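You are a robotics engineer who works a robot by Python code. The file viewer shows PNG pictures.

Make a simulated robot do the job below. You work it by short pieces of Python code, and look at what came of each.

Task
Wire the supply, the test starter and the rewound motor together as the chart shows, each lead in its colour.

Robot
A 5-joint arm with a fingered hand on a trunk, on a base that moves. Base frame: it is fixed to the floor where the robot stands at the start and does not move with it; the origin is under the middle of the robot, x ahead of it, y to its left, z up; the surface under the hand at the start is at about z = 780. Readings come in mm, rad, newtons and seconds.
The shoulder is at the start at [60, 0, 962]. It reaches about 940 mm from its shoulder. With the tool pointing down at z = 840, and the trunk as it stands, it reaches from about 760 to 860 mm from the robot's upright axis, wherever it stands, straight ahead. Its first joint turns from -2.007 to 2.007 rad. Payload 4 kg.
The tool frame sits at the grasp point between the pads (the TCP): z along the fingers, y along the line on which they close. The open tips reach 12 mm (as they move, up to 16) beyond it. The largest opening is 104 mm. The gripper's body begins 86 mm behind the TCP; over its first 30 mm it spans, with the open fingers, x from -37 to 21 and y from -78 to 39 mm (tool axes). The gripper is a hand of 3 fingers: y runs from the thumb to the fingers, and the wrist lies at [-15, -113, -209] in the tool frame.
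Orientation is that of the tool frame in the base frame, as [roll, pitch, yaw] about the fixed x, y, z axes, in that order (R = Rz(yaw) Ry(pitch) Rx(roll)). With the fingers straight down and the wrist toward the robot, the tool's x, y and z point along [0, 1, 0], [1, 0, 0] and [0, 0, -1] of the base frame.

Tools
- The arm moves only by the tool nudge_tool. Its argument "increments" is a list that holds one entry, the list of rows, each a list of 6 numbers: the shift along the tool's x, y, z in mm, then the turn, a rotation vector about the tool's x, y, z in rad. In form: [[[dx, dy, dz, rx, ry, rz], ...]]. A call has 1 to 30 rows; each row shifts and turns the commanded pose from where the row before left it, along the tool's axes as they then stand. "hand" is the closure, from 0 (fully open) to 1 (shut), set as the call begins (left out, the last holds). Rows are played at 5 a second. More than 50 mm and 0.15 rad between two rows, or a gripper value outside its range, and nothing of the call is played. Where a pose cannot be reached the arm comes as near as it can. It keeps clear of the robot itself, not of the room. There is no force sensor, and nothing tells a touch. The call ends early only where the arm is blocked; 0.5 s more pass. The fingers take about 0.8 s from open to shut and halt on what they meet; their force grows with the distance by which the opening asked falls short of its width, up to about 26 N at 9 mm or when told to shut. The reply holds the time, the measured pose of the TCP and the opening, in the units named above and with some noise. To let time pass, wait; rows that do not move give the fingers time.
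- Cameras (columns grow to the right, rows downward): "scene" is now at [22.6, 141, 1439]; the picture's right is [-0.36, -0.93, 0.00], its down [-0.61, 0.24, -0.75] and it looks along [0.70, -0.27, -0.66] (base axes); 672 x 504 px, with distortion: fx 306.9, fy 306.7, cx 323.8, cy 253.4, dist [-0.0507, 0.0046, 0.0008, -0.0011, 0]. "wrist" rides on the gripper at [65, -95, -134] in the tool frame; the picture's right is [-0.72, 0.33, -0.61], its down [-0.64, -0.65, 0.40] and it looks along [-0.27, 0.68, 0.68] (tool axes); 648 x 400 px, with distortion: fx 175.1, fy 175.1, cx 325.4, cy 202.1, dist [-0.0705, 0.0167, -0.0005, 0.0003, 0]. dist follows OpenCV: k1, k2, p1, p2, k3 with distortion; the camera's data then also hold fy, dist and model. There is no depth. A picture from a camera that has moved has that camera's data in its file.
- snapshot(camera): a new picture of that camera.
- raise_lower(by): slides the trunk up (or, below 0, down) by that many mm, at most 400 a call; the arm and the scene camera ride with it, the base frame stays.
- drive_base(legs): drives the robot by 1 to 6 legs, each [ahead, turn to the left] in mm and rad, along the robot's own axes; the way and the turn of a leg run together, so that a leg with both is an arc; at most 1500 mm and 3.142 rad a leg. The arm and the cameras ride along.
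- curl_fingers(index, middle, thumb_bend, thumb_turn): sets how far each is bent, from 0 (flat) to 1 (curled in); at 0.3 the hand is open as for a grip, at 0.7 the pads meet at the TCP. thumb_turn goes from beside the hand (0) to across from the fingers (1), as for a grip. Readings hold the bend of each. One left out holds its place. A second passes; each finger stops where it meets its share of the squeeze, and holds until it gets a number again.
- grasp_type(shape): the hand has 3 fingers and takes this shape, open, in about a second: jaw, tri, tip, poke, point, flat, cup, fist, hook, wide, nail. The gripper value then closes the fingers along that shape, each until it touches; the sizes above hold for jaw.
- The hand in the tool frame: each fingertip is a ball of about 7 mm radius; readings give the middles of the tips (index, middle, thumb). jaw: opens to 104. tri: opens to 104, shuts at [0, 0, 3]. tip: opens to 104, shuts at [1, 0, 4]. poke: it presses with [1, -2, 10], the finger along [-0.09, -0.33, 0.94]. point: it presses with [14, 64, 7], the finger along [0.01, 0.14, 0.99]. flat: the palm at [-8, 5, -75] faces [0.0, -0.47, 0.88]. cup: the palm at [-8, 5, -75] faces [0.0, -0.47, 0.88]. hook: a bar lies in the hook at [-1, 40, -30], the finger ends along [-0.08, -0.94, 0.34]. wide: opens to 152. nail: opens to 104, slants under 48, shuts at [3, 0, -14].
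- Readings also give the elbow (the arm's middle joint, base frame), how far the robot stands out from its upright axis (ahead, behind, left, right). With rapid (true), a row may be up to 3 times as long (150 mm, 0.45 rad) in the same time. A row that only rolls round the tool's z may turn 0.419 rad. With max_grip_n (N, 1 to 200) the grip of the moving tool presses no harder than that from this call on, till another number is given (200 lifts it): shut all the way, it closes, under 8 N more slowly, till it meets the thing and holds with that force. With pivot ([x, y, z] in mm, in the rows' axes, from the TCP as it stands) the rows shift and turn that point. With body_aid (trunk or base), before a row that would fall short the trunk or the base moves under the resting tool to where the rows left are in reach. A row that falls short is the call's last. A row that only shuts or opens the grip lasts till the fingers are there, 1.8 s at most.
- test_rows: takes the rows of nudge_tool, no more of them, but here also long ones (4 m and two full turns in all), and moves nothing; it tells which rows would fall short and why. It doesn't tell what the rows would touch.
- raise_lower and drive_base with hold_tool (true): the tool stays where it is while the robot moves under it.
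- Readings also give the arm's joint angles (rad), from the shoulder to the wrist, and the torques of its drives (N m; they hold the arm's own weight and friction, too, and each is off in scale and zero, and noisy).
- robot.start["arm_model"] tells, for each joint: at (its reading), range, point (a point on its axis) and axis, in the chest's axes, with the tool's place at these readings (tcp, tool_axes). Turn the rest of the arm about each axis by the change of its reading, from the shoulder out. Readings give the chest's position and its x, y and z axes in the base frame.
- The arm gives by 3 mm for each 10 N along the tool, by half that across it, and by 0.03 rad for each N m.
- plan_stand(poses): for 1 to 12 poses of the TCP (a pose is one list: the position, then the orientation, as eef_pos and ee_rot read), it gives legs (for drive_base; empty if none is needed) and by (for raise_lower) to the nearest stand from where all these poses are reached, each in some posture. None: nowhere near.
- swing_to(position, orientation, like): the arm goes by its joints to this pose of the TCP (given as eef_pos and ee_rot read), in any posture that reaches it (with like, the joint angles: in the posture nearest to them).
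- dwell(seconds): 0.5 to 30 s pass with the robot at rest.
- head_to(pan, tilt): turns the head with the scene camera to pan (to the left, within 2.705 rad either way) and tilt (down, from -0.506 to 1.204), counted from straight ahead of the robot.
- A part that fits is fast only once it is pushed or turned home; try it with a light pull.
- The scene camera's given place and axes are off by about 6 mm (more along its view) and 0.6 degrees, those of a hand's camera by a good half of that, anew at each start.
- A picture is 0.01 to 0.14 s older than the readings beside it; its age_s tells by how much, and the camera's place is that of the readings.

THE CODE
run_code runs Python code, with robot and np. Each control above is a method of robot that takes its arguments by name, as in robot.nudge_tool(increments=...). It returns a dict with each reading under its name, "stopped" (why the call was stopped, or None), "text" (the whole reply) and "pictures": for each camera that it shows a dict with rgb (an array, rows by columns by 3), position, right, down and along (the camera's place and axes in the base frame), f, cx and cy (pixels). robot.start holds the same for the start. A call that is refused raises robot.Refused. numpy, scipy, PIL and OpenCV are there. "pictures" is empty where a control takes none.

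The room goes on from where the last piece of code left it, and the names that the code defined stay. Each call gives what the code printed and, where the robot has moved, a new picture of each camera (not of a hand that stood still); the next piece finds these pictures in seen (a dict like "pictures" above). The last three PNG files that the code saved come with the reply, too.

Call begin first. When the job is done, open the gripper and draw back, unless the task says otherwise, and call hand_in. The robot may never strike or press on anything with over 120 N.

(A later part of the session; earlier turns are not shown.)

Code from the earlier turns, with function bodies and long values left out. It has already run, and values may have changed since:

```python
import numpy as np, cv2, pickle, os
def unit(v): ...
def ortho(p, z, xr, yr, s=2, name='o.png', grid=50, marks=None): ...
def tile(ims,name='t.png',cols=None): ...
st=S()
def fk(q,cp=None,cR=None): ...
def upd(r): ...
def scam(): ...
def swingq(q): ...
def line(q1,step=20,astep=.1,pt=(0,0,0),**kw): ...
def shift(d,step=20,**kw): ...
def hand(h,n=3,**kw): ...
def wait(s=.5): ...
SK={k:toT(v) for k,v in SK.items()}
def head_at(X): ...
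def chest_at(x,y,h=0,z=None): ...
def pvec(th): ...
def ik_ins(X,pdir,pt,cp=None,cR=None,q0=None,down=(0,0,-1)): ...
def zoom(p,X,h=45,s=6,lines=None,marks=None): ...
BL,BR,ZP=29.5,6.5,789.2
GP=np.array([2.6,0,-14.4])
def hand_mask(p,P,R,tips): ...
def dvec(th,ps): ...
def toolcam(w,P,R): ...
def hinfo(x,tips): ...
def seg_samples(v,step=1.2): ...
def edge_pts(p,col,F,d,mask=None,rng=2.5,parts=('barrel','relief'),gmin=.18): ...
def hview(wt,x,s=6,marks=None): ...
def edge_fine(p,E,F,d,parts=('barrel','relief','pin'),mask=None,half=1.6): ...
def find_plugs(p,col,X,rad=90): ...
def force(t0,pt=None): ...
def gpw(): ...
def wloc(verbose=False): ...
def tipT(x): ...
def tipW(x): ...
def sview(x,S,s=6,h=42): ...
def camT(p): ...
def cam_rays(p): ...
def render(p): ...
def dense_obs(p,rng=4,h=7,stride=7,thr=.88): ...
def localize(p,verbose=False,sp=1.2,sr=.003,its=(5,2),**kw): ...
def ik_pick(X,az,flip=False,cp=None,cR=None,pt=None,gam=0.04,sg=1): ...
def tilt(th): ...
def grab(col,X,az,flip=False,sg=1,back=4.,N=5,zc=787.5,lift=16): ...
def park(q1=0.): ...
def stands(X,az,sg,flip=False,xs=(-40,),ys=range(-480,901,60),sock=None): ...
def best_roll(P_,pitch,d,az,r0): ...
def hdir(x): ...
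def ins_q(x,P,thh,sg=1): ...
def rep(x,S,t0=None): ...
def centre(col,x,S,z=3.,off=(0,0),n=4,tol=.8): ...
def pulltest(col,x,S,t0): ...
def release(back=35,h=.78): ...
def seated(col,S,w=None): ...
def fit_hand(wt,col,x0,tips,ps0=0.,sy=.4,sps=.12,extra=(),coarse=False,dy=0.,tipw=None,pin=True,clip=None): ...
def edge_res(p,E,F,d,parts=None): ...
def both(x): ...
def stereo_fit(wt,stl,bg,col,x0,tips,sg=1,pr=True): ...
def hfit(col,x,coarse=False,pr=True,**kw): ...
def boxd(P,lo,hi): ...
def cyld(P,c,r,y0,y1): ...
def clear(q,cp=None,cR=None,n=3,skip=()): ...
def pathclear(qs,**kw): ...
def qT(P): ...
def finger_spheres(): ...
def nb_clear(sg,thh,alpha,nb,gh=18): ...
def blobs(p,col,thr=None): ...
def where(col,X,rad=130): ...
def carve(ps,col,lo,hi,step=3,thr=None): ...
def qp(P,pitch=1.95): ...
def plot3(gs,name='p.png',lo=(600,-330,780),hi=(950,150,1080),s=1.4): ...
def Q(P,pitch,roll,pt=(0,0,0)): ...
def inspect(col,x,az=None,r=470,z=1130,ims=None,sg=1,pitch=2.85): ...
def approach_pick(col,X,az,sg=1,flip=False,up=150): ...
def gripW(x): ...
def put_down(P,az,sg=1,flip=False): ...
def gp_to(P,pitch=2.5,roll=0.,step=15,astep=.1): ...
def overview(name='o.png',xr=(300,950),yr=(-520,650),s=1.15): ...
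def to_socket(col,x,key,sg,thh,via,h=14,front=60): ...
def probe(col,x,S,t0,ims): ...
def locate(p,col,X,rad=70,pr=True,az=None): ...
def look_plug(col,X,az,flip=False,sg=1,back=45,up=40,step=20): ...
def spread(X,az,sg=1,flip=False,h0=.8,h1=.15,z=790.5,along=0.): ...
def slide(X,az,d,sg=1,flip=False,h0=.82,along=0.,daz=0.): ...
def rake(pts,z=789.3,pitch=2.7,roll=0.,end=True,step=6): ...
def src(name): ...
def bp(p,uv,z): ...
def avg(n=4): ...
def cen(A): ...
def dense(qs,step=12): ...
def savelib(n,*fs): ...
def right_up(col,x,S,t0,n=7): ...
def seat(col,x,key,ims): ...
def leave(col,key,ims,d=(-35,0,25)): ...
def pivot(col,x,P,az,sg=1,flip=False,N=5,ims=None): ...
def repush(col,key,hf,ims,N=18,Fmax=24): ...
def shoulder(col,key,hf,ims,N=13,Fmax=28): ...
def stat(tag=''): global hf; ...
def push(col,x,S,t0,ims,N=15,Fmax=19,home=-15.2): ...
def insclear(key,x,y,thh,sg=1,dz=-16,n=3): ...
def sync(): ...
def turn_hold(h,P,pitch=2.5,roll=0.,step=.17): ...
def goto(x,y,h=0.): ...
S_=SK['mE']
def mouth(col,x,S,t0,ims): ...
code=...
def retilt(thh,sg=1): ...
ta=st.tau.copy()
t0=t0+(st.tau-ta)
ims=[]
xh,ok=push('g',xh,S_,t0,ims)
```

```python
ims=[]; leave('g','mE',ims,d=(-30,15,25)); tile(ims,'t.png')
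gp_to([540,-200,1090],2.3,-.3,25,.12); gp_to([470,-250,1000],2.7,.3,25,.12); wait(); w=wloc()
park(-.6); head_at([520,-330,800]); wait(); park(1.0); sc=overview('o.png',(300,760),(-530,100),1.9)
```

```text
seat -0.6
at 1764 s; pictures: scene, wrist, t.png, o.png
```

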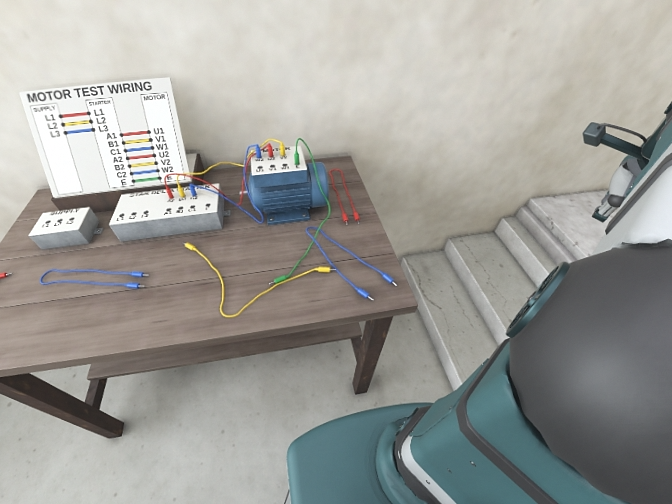

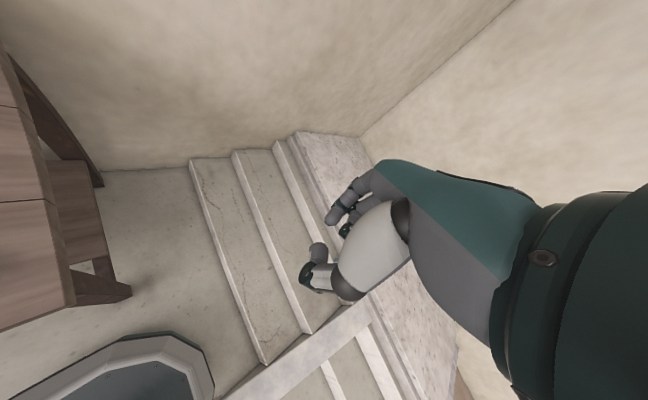

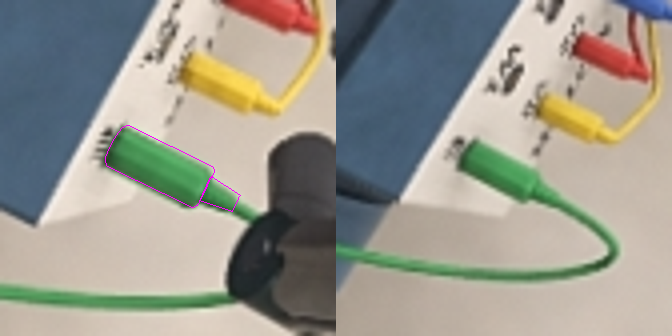

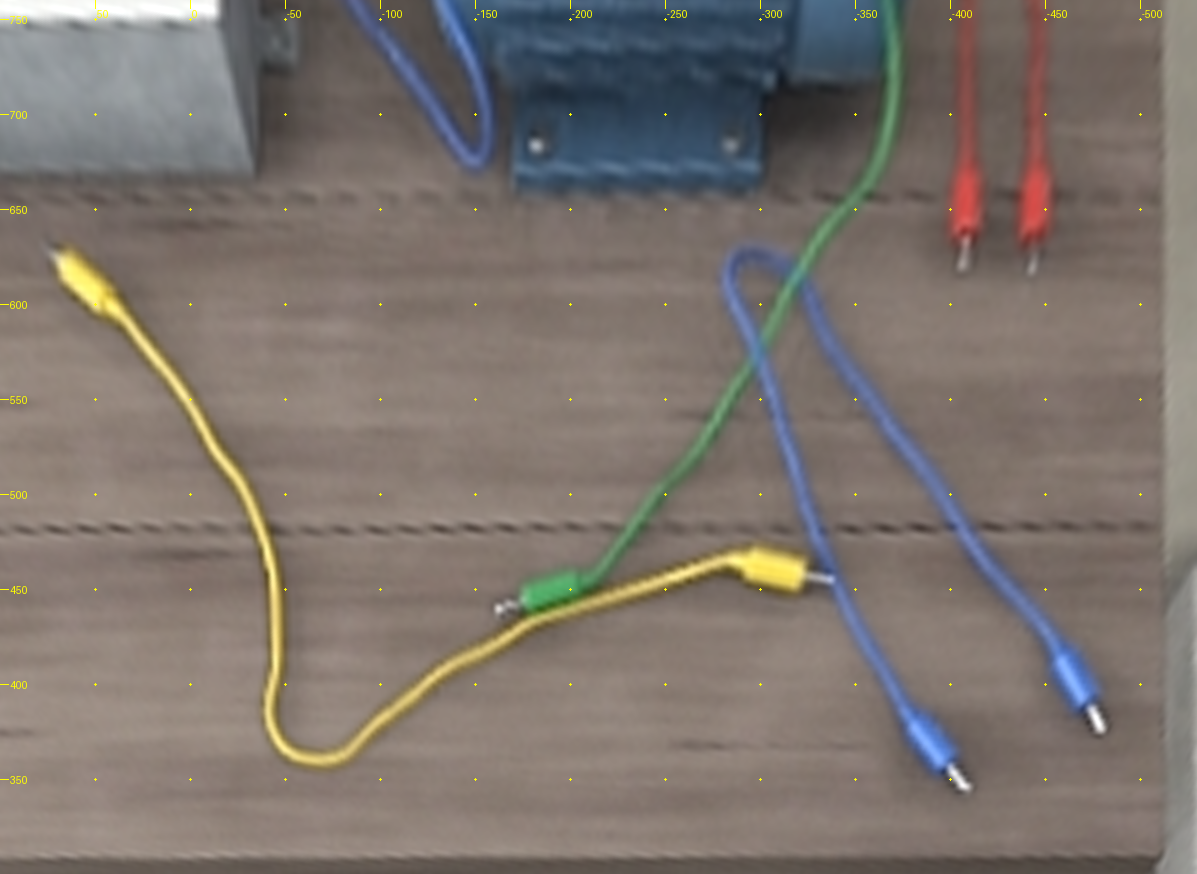

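```python
X,az,e=locate(sc,'b',np.array([372.,-388,ZP]),25,az=np.radians(-145))
stands(X,az,1,True,xs=(-70,-30),ys=range(-300,-99,40),sock='W1')
```

```text
plug [ 367.7 -388.5] -142.9 rms 0.07 others []
(-70,-260) tilt 39 q [ 0.25  0.92  1.41  1.75 -2.24] | ins alpha 3 e 0
(-70,-220) tilt 31 q [ 0.34  0.88  1.41  1.7  -2.38] | ins alpha 0 e 0
(-70,-180) tilt 25 q [ 0.43  0.88  1.38  1.68 -2.51] | ins alpha -3 e 0
(-70,-140) tilt 20 q [ 0.52  0.9   1.32  1.68 -2.62] | ins alpha -6 e 0
(-70,-100) tilt 16 q [ 0.59  0.94  1.23  1.71 -2.72] | ins alpha -9 e 0
(-30,-260) tilt 37 q [ 0.27  0.81  1.61  1.63 -2.28] | ins alpha 3 e 0
(-30,-220) tilt 29 q [ 0.38  0.78  1.61  1.58 -2.44] | ins alpha 0 e 0
(-30,-180) tilt 22 q [ 0.48  0.77  1.57  1.57 -2.57] | ins alpha -3 e 0
(-30,-140) tilt 17 q [ 0.57  0.79  1.51  1.58 -2.69] | ins alpha -7 e 0
(-30,-100) tilt 13 q [ 0.65  0.83  1.42  1.61 -2.79] | ins alpha -10 e 0
at 1764 s; pictures: none, as the robot has not moved
```

```python
park(0.); goto(-40,-190,0)
X,az=approach_pick('b',X,az,1,True,up=120)
xh=grab('b',X,az,True,1,back=4)
hand(1.0,2,max_grip_n=12); shift([25,15,60],12); wait(); xh=hfit('b',xh); tile([hview(st.wt,xh,6)],'t.png')
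```

```text
base [ -37.194 -187.201   -0.009]
plug [ 369.3 -391.4] -141.8 rms 0.064 others []
tilt 23 at [-1.  -0.2 -0.1] F [ 1.  -0.6  3.9] None
 at [ 1.5  0.3 -2.6] F [ 1.  -1.8  8.1]
th 16.3 psi -0.1 face 19.4 off [-0.3 -1.1  0.9] tip [37.3 -2.9 -3. ] 0.34 66 w 7.2
th 20.4 psi 0.0 face 19.5 off [-0.4 -1.   1. ] tip [36.1 -2.5 -0.6] 0.15 65 w 6.6
at 1792 s; pictures: scene, wrist, t.png
```

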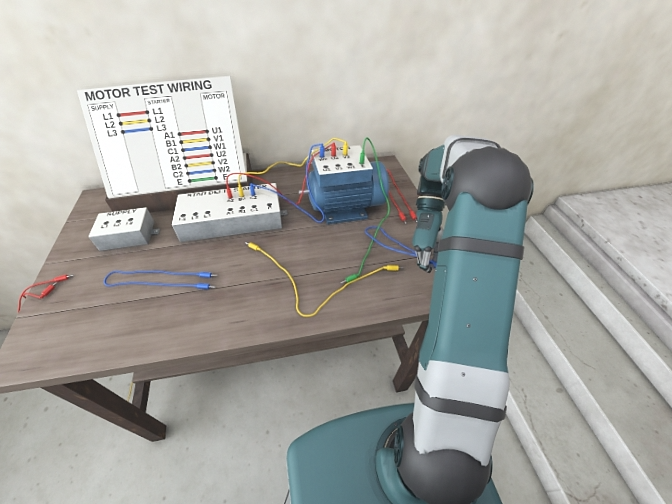

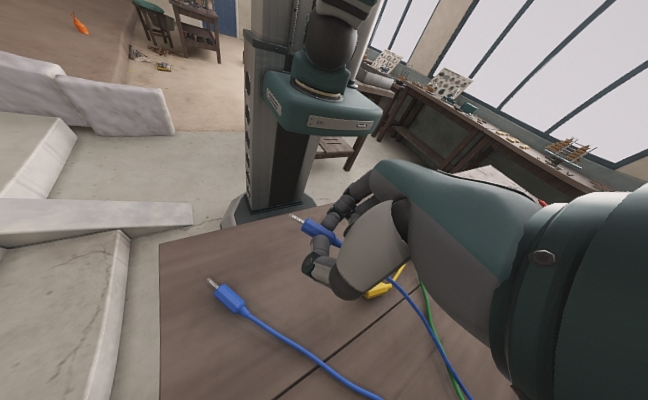

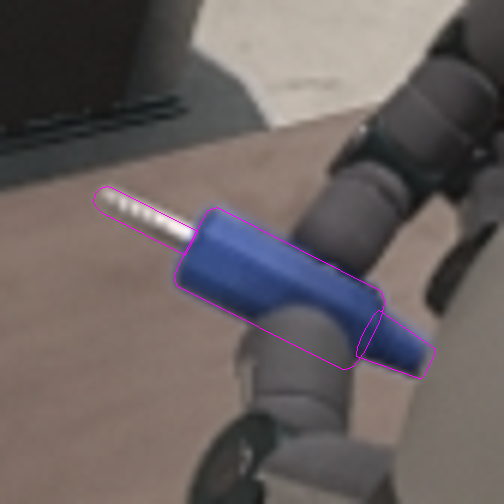

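```python
head_at([520,-250,800])
gp_to([395,-270,890],3.55,-2.1,14,.1); gp_to([420,-140,910],3.0,-1.0,14,.1); wait(); s1=scam()
gp_to([470,-30,900],2.6,0.2,12,.1); wait(); s2=scam(); w=wloc(); print(st.w)
tile([zoom(s,np.array([520,-300,800.]),75,4.5) for s in (s1,s2)],'t.png')
```

```text
6.4
at 1811 s; pictures: scene, wrist, t.png
```

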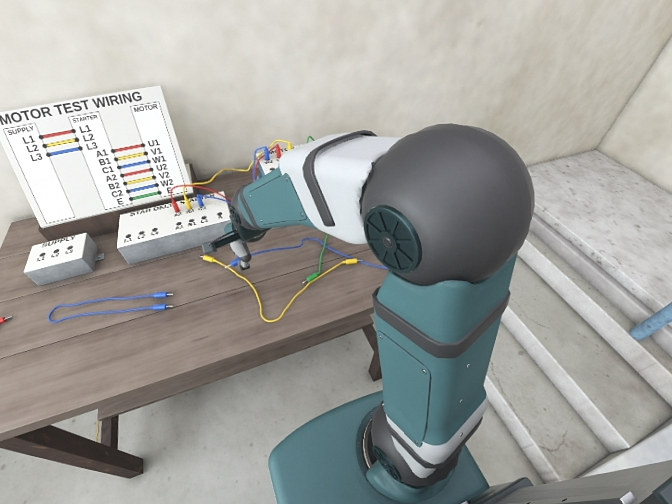

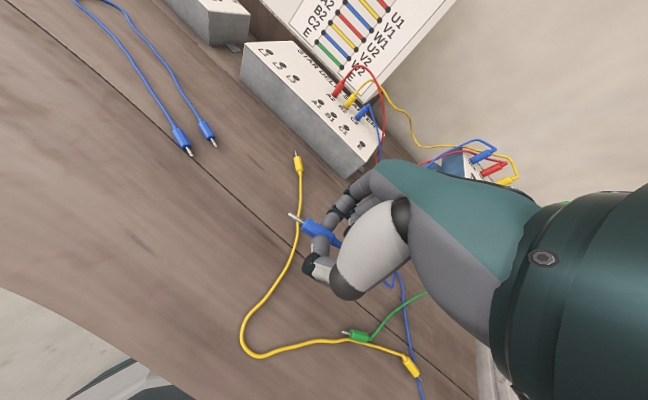

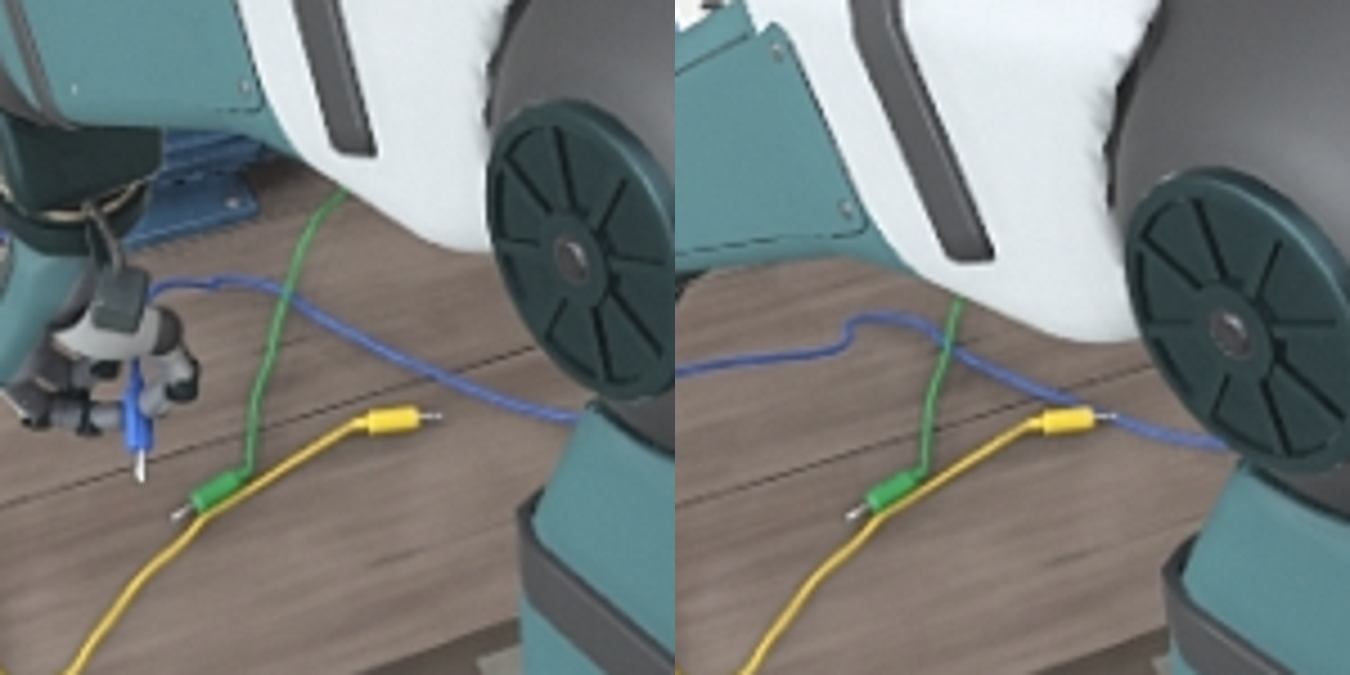

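```python
P=np.array([455.,95,ZP]); a2=np.radians(92); print(tilt(ik_pick(P,a2,False)[1]))
gp_to([460,95,860],2.4,0.5,12,.1); hand(1.0,2,max_grip_n=6); put_down(P,a2,1,False)
Bl=look_plug('b',P,a2,False,1)[:2]
shift([0,0,100],25); park(1.0); sc=overview('o.png',(300,760),(-530,250),1.6)
```

```text
24.562567268616707
down [ 1.9  1.  -1.6]
plug [452.5  98.4] 89.9 rms 0.045 others []
at 1829 s; pictures: scene, wrist, o.png
```

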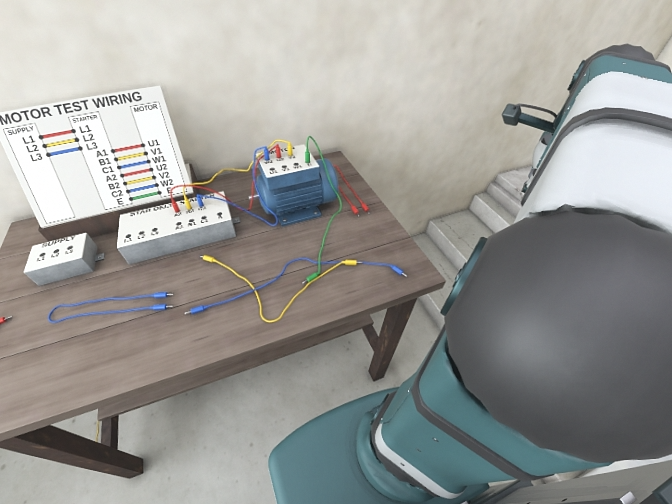

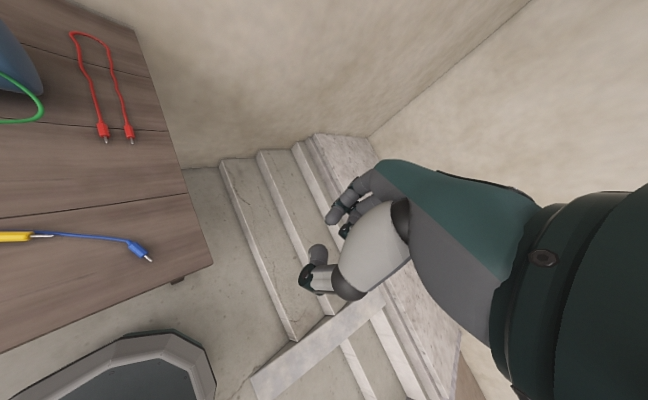

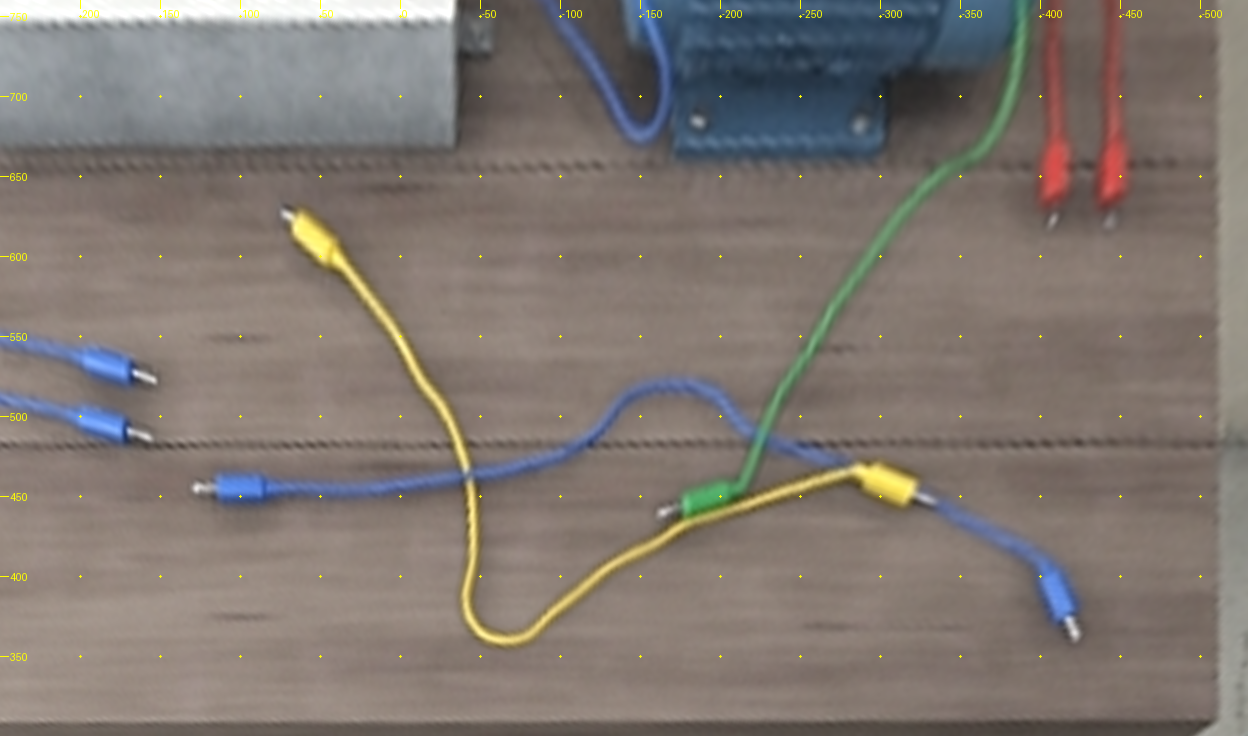

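```python
X=np.array([449.,-191,ZP]); az=np.radians(105)
for y in (-300,-250,-187,-100):
    cp,cR=chest_at(-37,y); print(y,[round(tilt(ik_pick(X,az-np.radians(d),False,cp,cR)[1])) for d in (0,8)])
    for thh in (16,22): print('   ',thh,insclear('tE',-37,y,thh))
swingq(Q([440,-230,900],2.7,0.,GP)); line(Q([455,-240,850],2.7,0.,GP),20); wait(); w=wloc(); ortho(w,786,(350,560),(-340,-90),4,'a.png')
```

```text
-300 [-2, 4]
    16 (25, 0, [(12, 'iDIP', 'starter'), (37, 'iDIP', 'plugC2'), (38, 'cam', 'table')])
    22 (24, 0, [(13, 'iDIP', 'starter'), (37, 'iDIP', 'plugC2'), (47, 'iPIP', 'plugB2')])
-250 [-7, -1]
    16 (21, 0, [(12, 'iDIP', 'starter'), (35, 'iDIP', 'plugC2'), (38, 'cam', 'table')])
    22 (21, 0, [(13, 'iDIP', 'starter'), (35, 'iDIP', 'plugC2'), (44, 'iPIP', 'plugB2')])
-187 [-13, -7]
    16 (16, 0, [(12, 'iDIP', 'starter'), (33, 'iDIP', 'plugC2'), (38, 'cam', 'table')])
    22 (16, 0, [(13, 'iDIP', 'starter'), (32, 'iDIP', 'plugC2'), (40, 'iPIP', 'plugB2')])
-100 [-24, -16]
    16 (9, 0, [(12, 'thIP', 'starter'), (29, 'iDIP', 'plugC2'), (36, 'iPIP', 'plugB2')])
    22 (9, 0, [(13, 'iDIP', 'starter'), (29, 'iDIP', 'plugC2'), (35, 'iPIP', 'plugB2')])
at 1833 s; pictures: scene, wrist, a.png
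```

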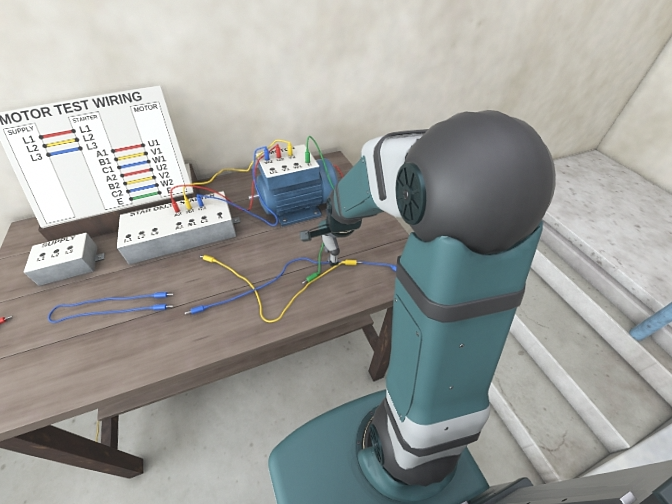

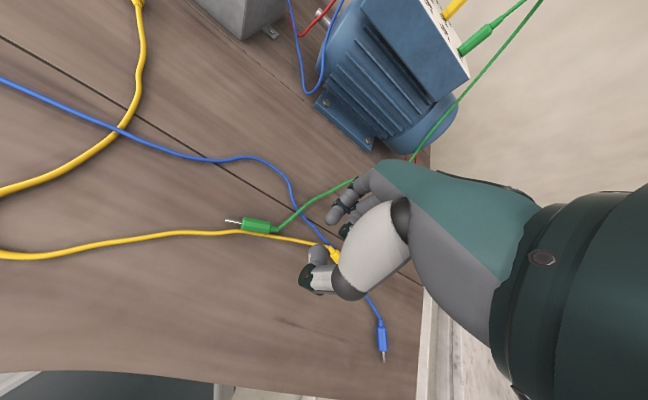

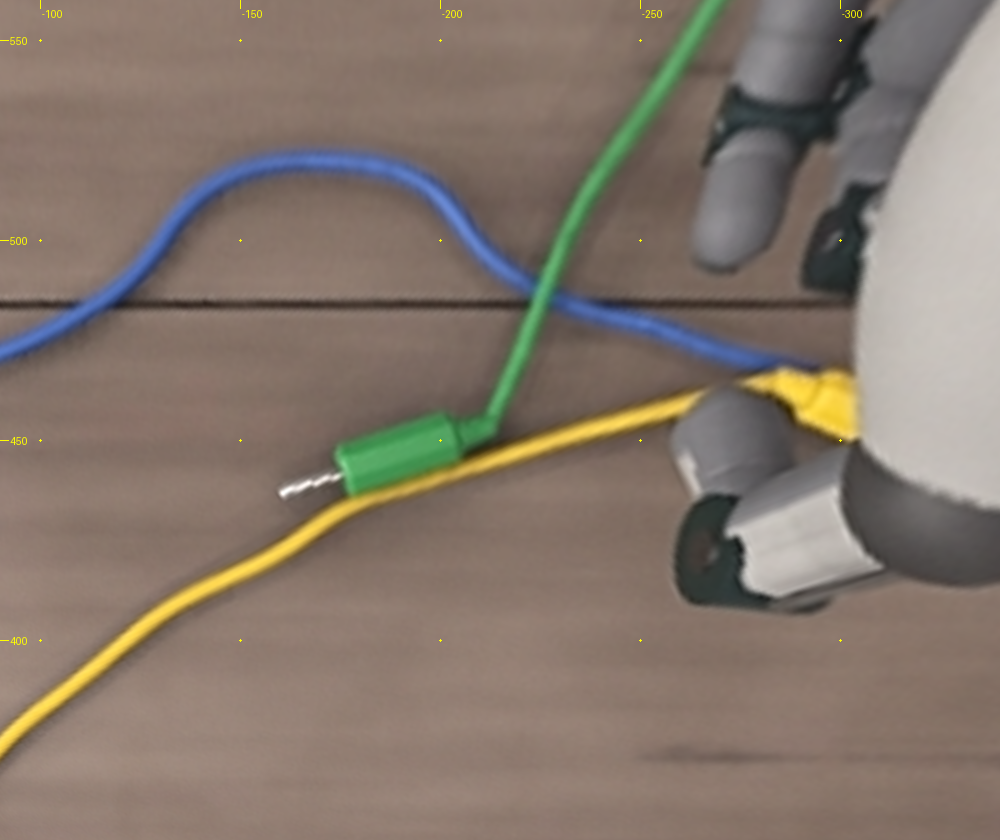

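```python
rake([(427,-138),(400,-168),(394,-200),(424,-168),(432,-166),(456,-167)],step=5)
line(Q([455,-240,850],2.7,0.,GP),20); wait(); w=wloc(); ortho(w,786,(330,560),(-340,-90),4,'a.png'); X,az,e=locate(w,'g',np.array([458.,-190,ZP]),25,az=np.radians(80)); print(tilt(ik_pick(X,az)[1]),ik_pick(X,az)[2])
```

```text
rake down [ 0.5 -0.  -0.4] [0.9 5.8 5. ]
plug [ 451.8 -188.9] 78.9 rms 0.06 others []
6.364981512507038 0.000577664100703622
at 1855 s; pictures: scene, wrist, a.png
```

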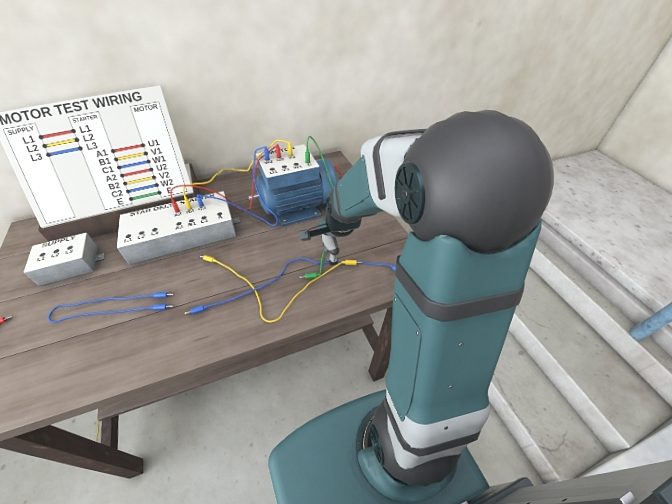

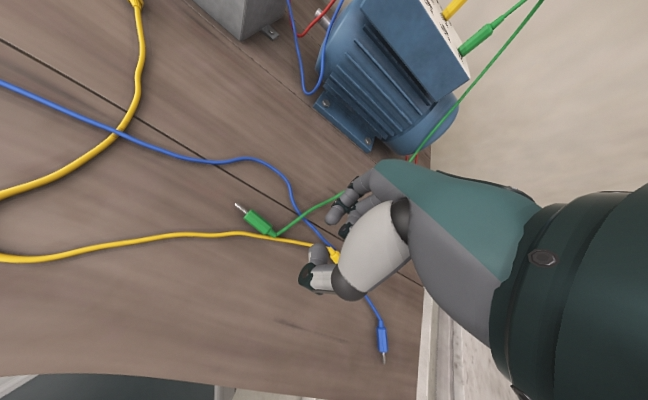

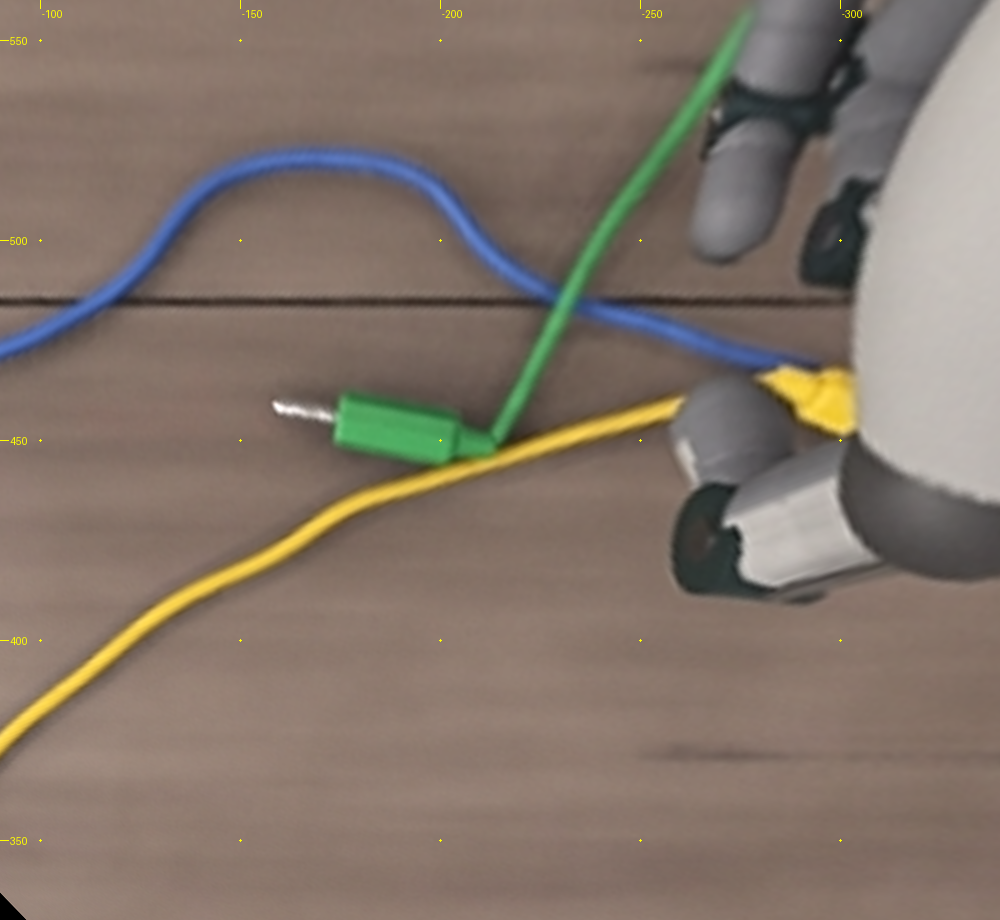

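```python
code='''
def rake(pts,z=790.3,pitch=2.7,roll=0.,end=True,step=6):
    if st.r['shape']!='poke': upd(robot.grasp_type(shape='poke'))
    wait(5); pt=st.tips[0].copy()
    q=lambda P,zz:Q([P[0],P[1],zz],pitch,roll,pt)
    line(q(pts[0],z+35),20,pt=pt); line(q(pts[0],z+8),8,pt=pt); wait(); t0=st.tau.copy()
    for i in range(5):
        line(q(pts[0],z),4,pt=pt); wait(); F=force(t0,pt)
        if F[2]>2.2: break
        z-=1.2
    print('rake down z %.1f'%z,F.round(1),pt,st.tips[0])
    if F[2]>10: shift([0,0,30],8); raise RuntimeError('landed on something')
    z+=.5
    for P in pts[1:]: line(q(P,z),step,pt=pt)
    back=unit(np.array(pts[-2],float)-pts[-1])*4; shift([back[0],back[1],8],8); shift([0,0,45],12)
    if end: upd(robot.grasp_type(shape='nail')); hand(.76,4)
'''
open('/workdir/runs/start0/lib25.py','a').write(code); exec(code)
rake([(432,-146),(402,-170),(392,-205)],step=5)
line(Q([455,-240,850],2.7,0.,GP),20); wait(); w=wloc(); ortho(w,786,(330,560),(-340,-90),4,'a.png'); X,az,e=locate(w,'g',np.array([452.,-190,ZP]),25,az=np.radians(80)); print(tilt(ik_pick(X,az)[1]),ik_pick(X,az)[2])
```

```text
rake down z 785.5 [-0.7  0.1  4. ] [2.2 1.  3.6] [ 2.4 -1.8  2.4]
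plug [ 450.4 -189.2] 79.1 rms 0.06 others []
6.206141350677681 0.0005820761216199784
at 1883 s; pictures: scene, wrist, a.png
```

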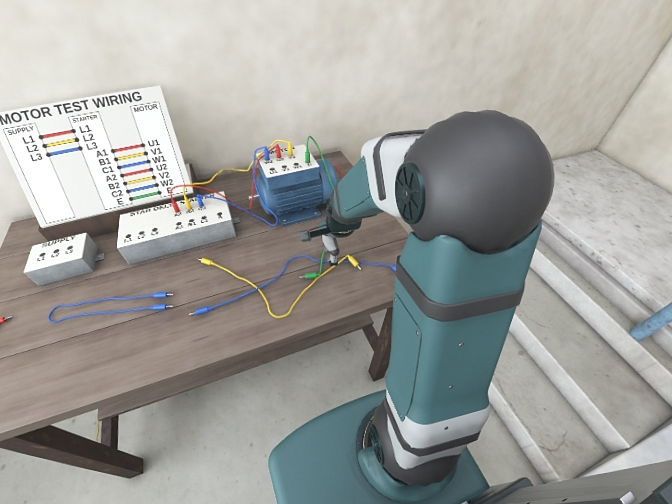

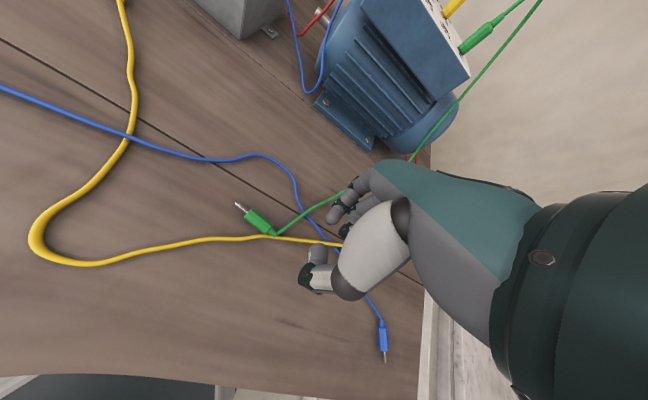

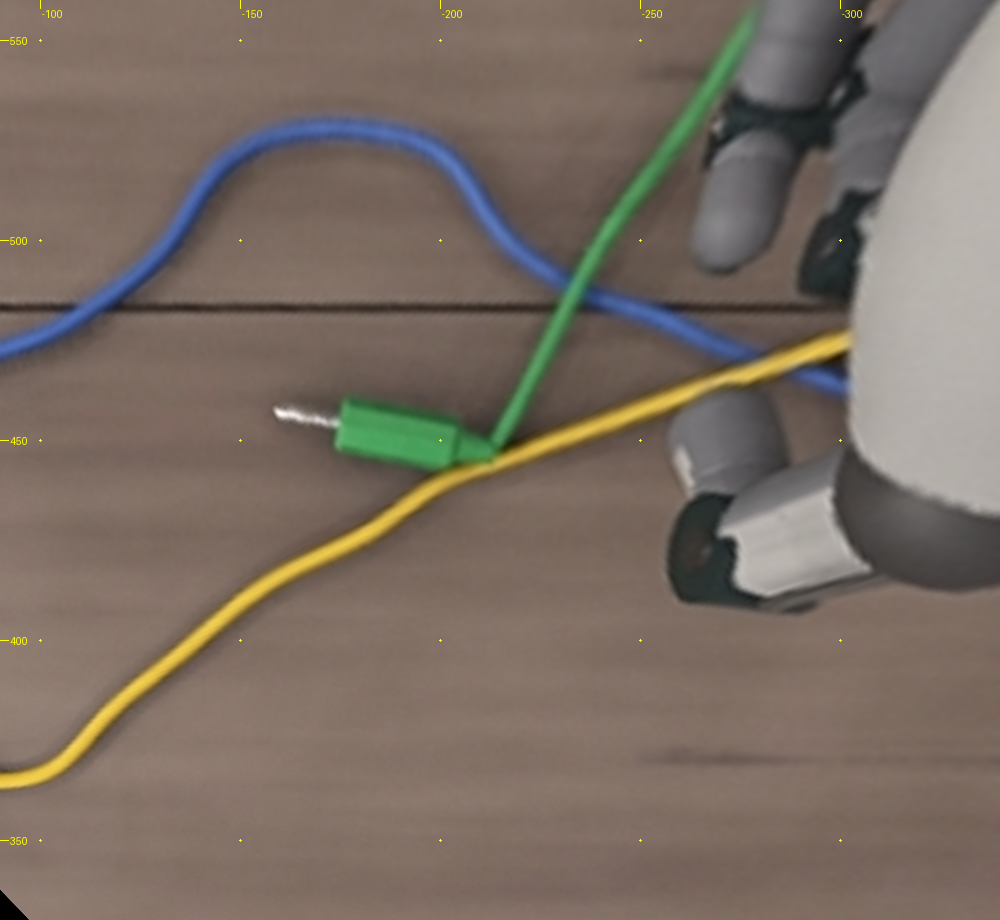

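```python
X,az=slide(X,az,(18,38),1,False,h0=.83,along=7,daz=np.radians(-12))
X,az,w=look_plug('g',X,az,False,1); print(tilt(ik_pick(X,az)[1])); ortho(w,786,(370,580),(-290,-50),4,'a.png')
```

```text
slide: down [ 0.8 -0.1 -0.4] w 15.7
 grip 9.4 7.4
plug [ 467.7 -151.4] 76.0 rms 0.046 others []
12.514806667652325
at 1903 s; pictures: scene, wrist, a.png
```

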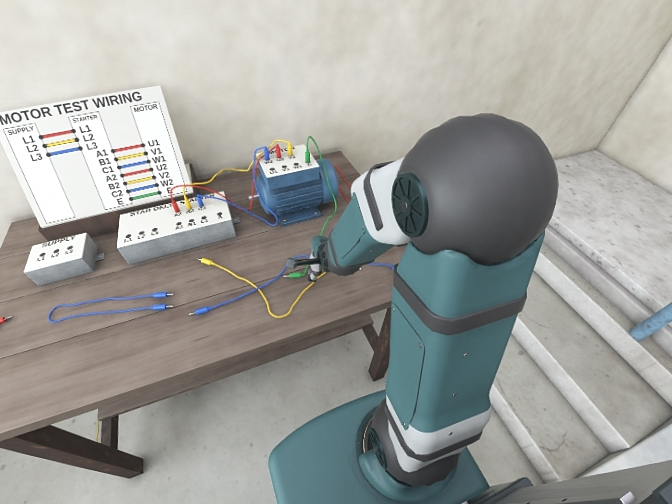

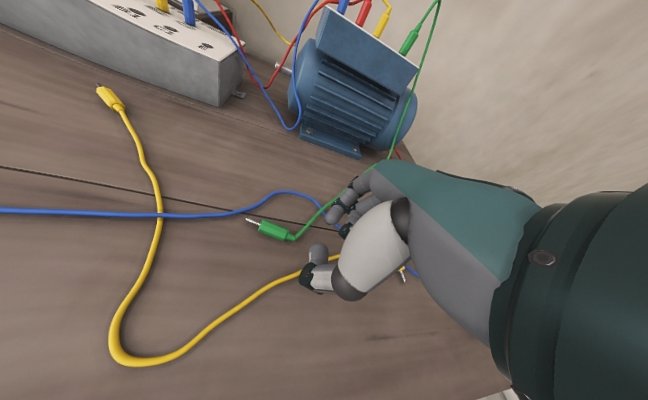

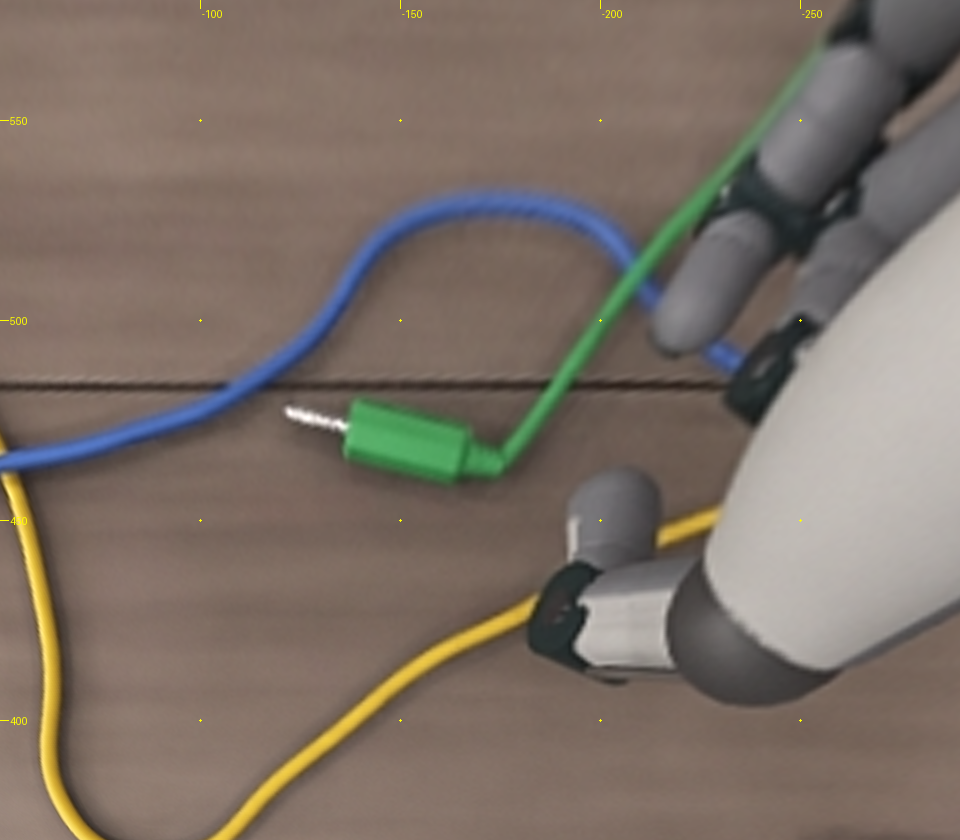

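```python
ag=az-np.radians(6); xh=grab('g',X,ag,False,1,back=4)
hand(1.0,2,max_grip_n=13); shift([10,0,70],12); gp_to([490,-130,980],2.6,.3,18,.1)
ims=[]; xh=inspect('g',xh,np.radians(12),r=500,z=1110,ims=ims,sg=1); tile(ims,'t.png')
for P in ([640,-20,1130],[740,80,1120],[770,60,1090],[760,0,1020],[720,-8,930]): print(P,clear(ins_q(xh,P,20,1)))
```

```text
tilt 17 at [-0.   0.2 -0.5] F [-0.3  1.2  3.6] 17
th 27.6 psi 0.1 face 18.7 off [-1.  -0.9  1.9] tip [33.2 -3.3  3.7] 0.22 59 w 7.3
stereo th 16.0 psi -4.0 face 18.4 off [-0.3 -0.9  0.9] tip [36.  -5.5 -4.2] res 12.5 203
 landmarks 305 239 roll 0.0
[640, -20, 1130] [(90, 'thIP', 'table'), (230, 'thIP', 'tbox'), (241, 'thIP', 'plugW2')]
[740, 80, 1120] [(90, 'thIP', 'table'), (209, 'iDIP', 'chart'), (248, 'cam', 'tbox')]
[770, 60, 1090] [(90, 'thIP', 'table'), (167, 'iDIP', 'chart'), (209, 'cam', 'tbox')]
[760, 0, 1020] [(90, 'thIP', 'table'), (139, 'iDIP', 'chart'), (140, 'cam', 'tbox')]
[720, -8, 930] [(71, 'iDIP', 'plugC2'), (78, 'iPIP', 'plugB2'), (90, 'thIP', 'table')]
at 1921 s; pictures: scene, wrist, t.png
```

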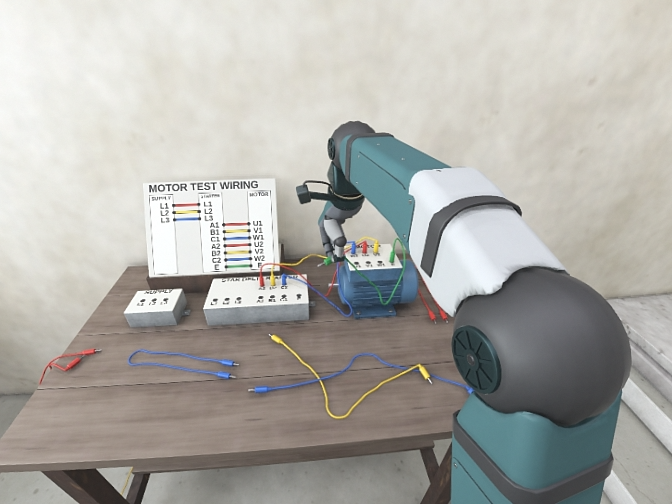

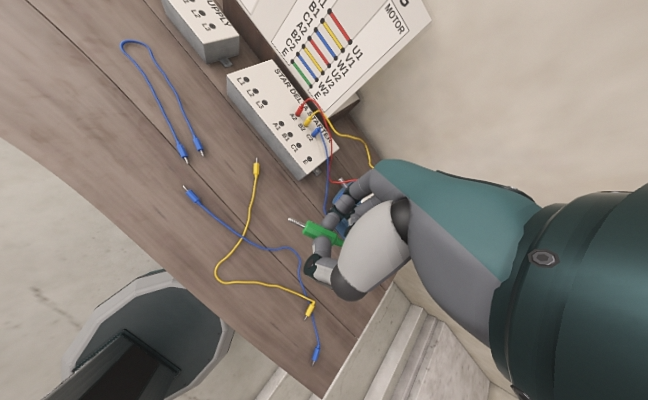

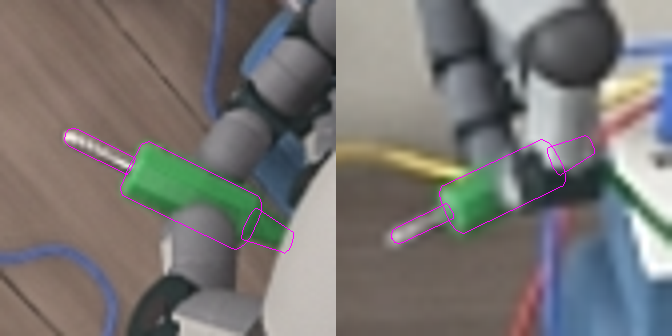

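```python
S_=SK['tE']; head_at([720,-130,950])
def qi(P,thh=20,sg=1):
    d=pvec(np.radians(thh))*[sg,1,1]; q,e=ik_ins(np.array(P,float),d,tipT(xh)); return q,e
pts=([600,40,1150],[700,70,1190],[790,70,1170],[830,40,1100])
for P in pts: q,e=qi(P); print(P,q.round(2),round(e,1),clear(q,n=2), np.linalg.norm(np.array(P)+[0,0,55]-[707,-276,997]).round())
ims=[]
for P in pts:
    q,e=qi(P); assert e<1; line(q,16,.09,pt=GP)
wait(); xh=hfit('g',xh,True); s=scam(); zoom(s,np.array([740,-170,1000.]),80,5).save('a.png')
```

```text
[600, 40, 1150] [-0.42  0.07  1.69  0.09 -1.36] 0.0 [(90, 'thIP', 'table'), (285, 'thIP', 'tbox')] 393.0
[700, 70, 1190] [-0.41  0.4   1.14  0.31 -1.36] 0.0 [(90, 'thIP', 'table'), (279, 'iDIP', 'chart')] 426.0
[790, 70, 1170] [-0.36  0.79  0.56  0.5  -1.36] 0.0 [(90, 'thIP', 'table'), (190, 'iDIP', 'chart')] 423.0
[830, 40, 1100] [-0.31  0.88  0.61  0.36 -1.36] 0.0 [(90, 'thIP', 'table'), (119, 'iDIP', 'chart')] 374.0
th 12.3 psi -4.0 face 17.6 off [-0.4 -0.2  1.8] tip [36.1 -5.5 -4.2] 0.15 60 w 3.6
at 1934 s; pictures: scene, wrist, a.png
```

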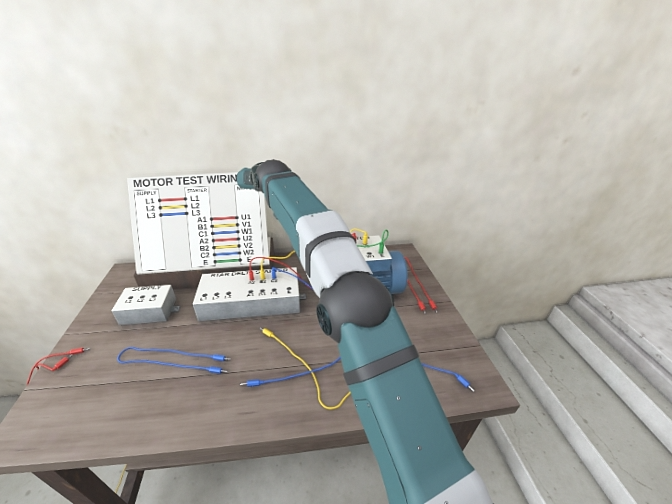

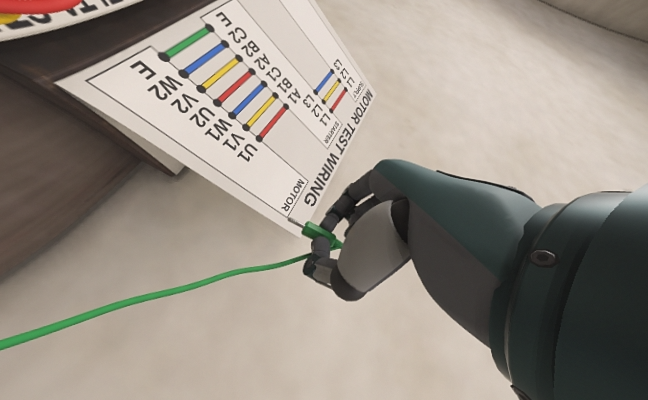

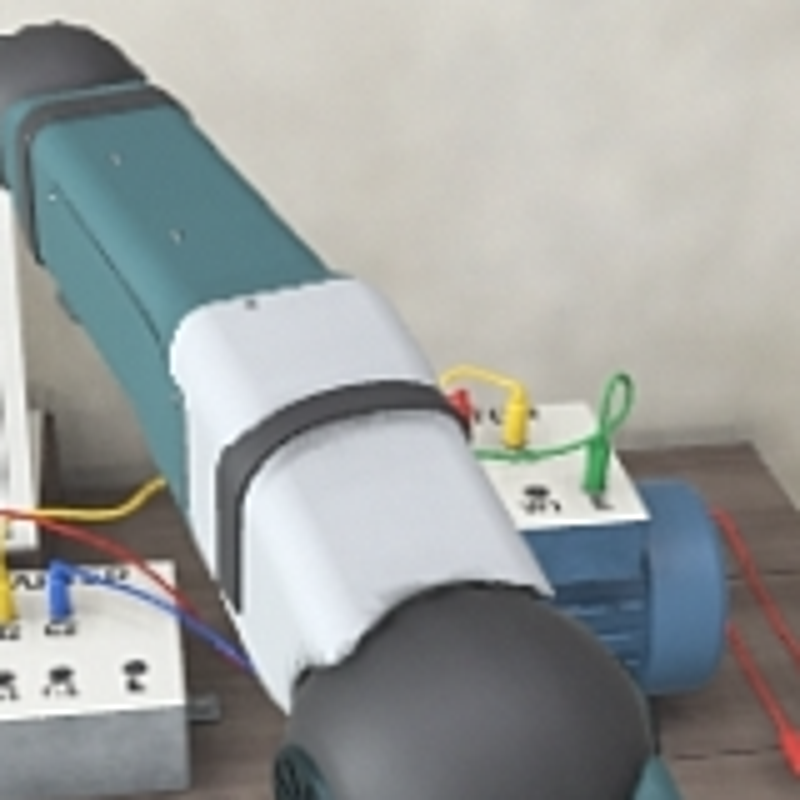

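```python
print(st.tips[[0,2]].ravel())
for P in ([790,10,1020],[720,-5,960],[690,-8,900]):
    q,e=qi(P); assert e<1; line(q,14,.09,pt=GP)
wait(); xh=hfit('g',xh,True); print(st.tips[[0,2]].ravel())
line(ins_q(xh,S_+[0,0,13],20,1),8,.08,pt=GP); wait(); xh=hfit('g',xh); rep(xh,S_); tile([sview(xh,S_,7)],'t.png')
```

```text
[  4.2   8.  -11.8   3.3 -13.9 -14.7]
th 13.5 psi -4.0 face 17.8 off [-0.4 -0.1  1.7] tip [36.1 -5.5 -3.6] 0.25 59 w 3.6
[  4.2   8.  -11.8   3.3 -13.9 -14.7]
th 14.3 psi -4.0 face 17.5 off [-0.6 -0.1  2.1] tip [35.6 -5.4 -2.9] 0.23 61 w 3.6
 tip [ 1.5  1.3 15.7] dir [-0.12 -0.02] th 14 F None w 3.6 nl 90 fit 0.23/61
at 1949 s; pictures: scene, wrist, t.png
```

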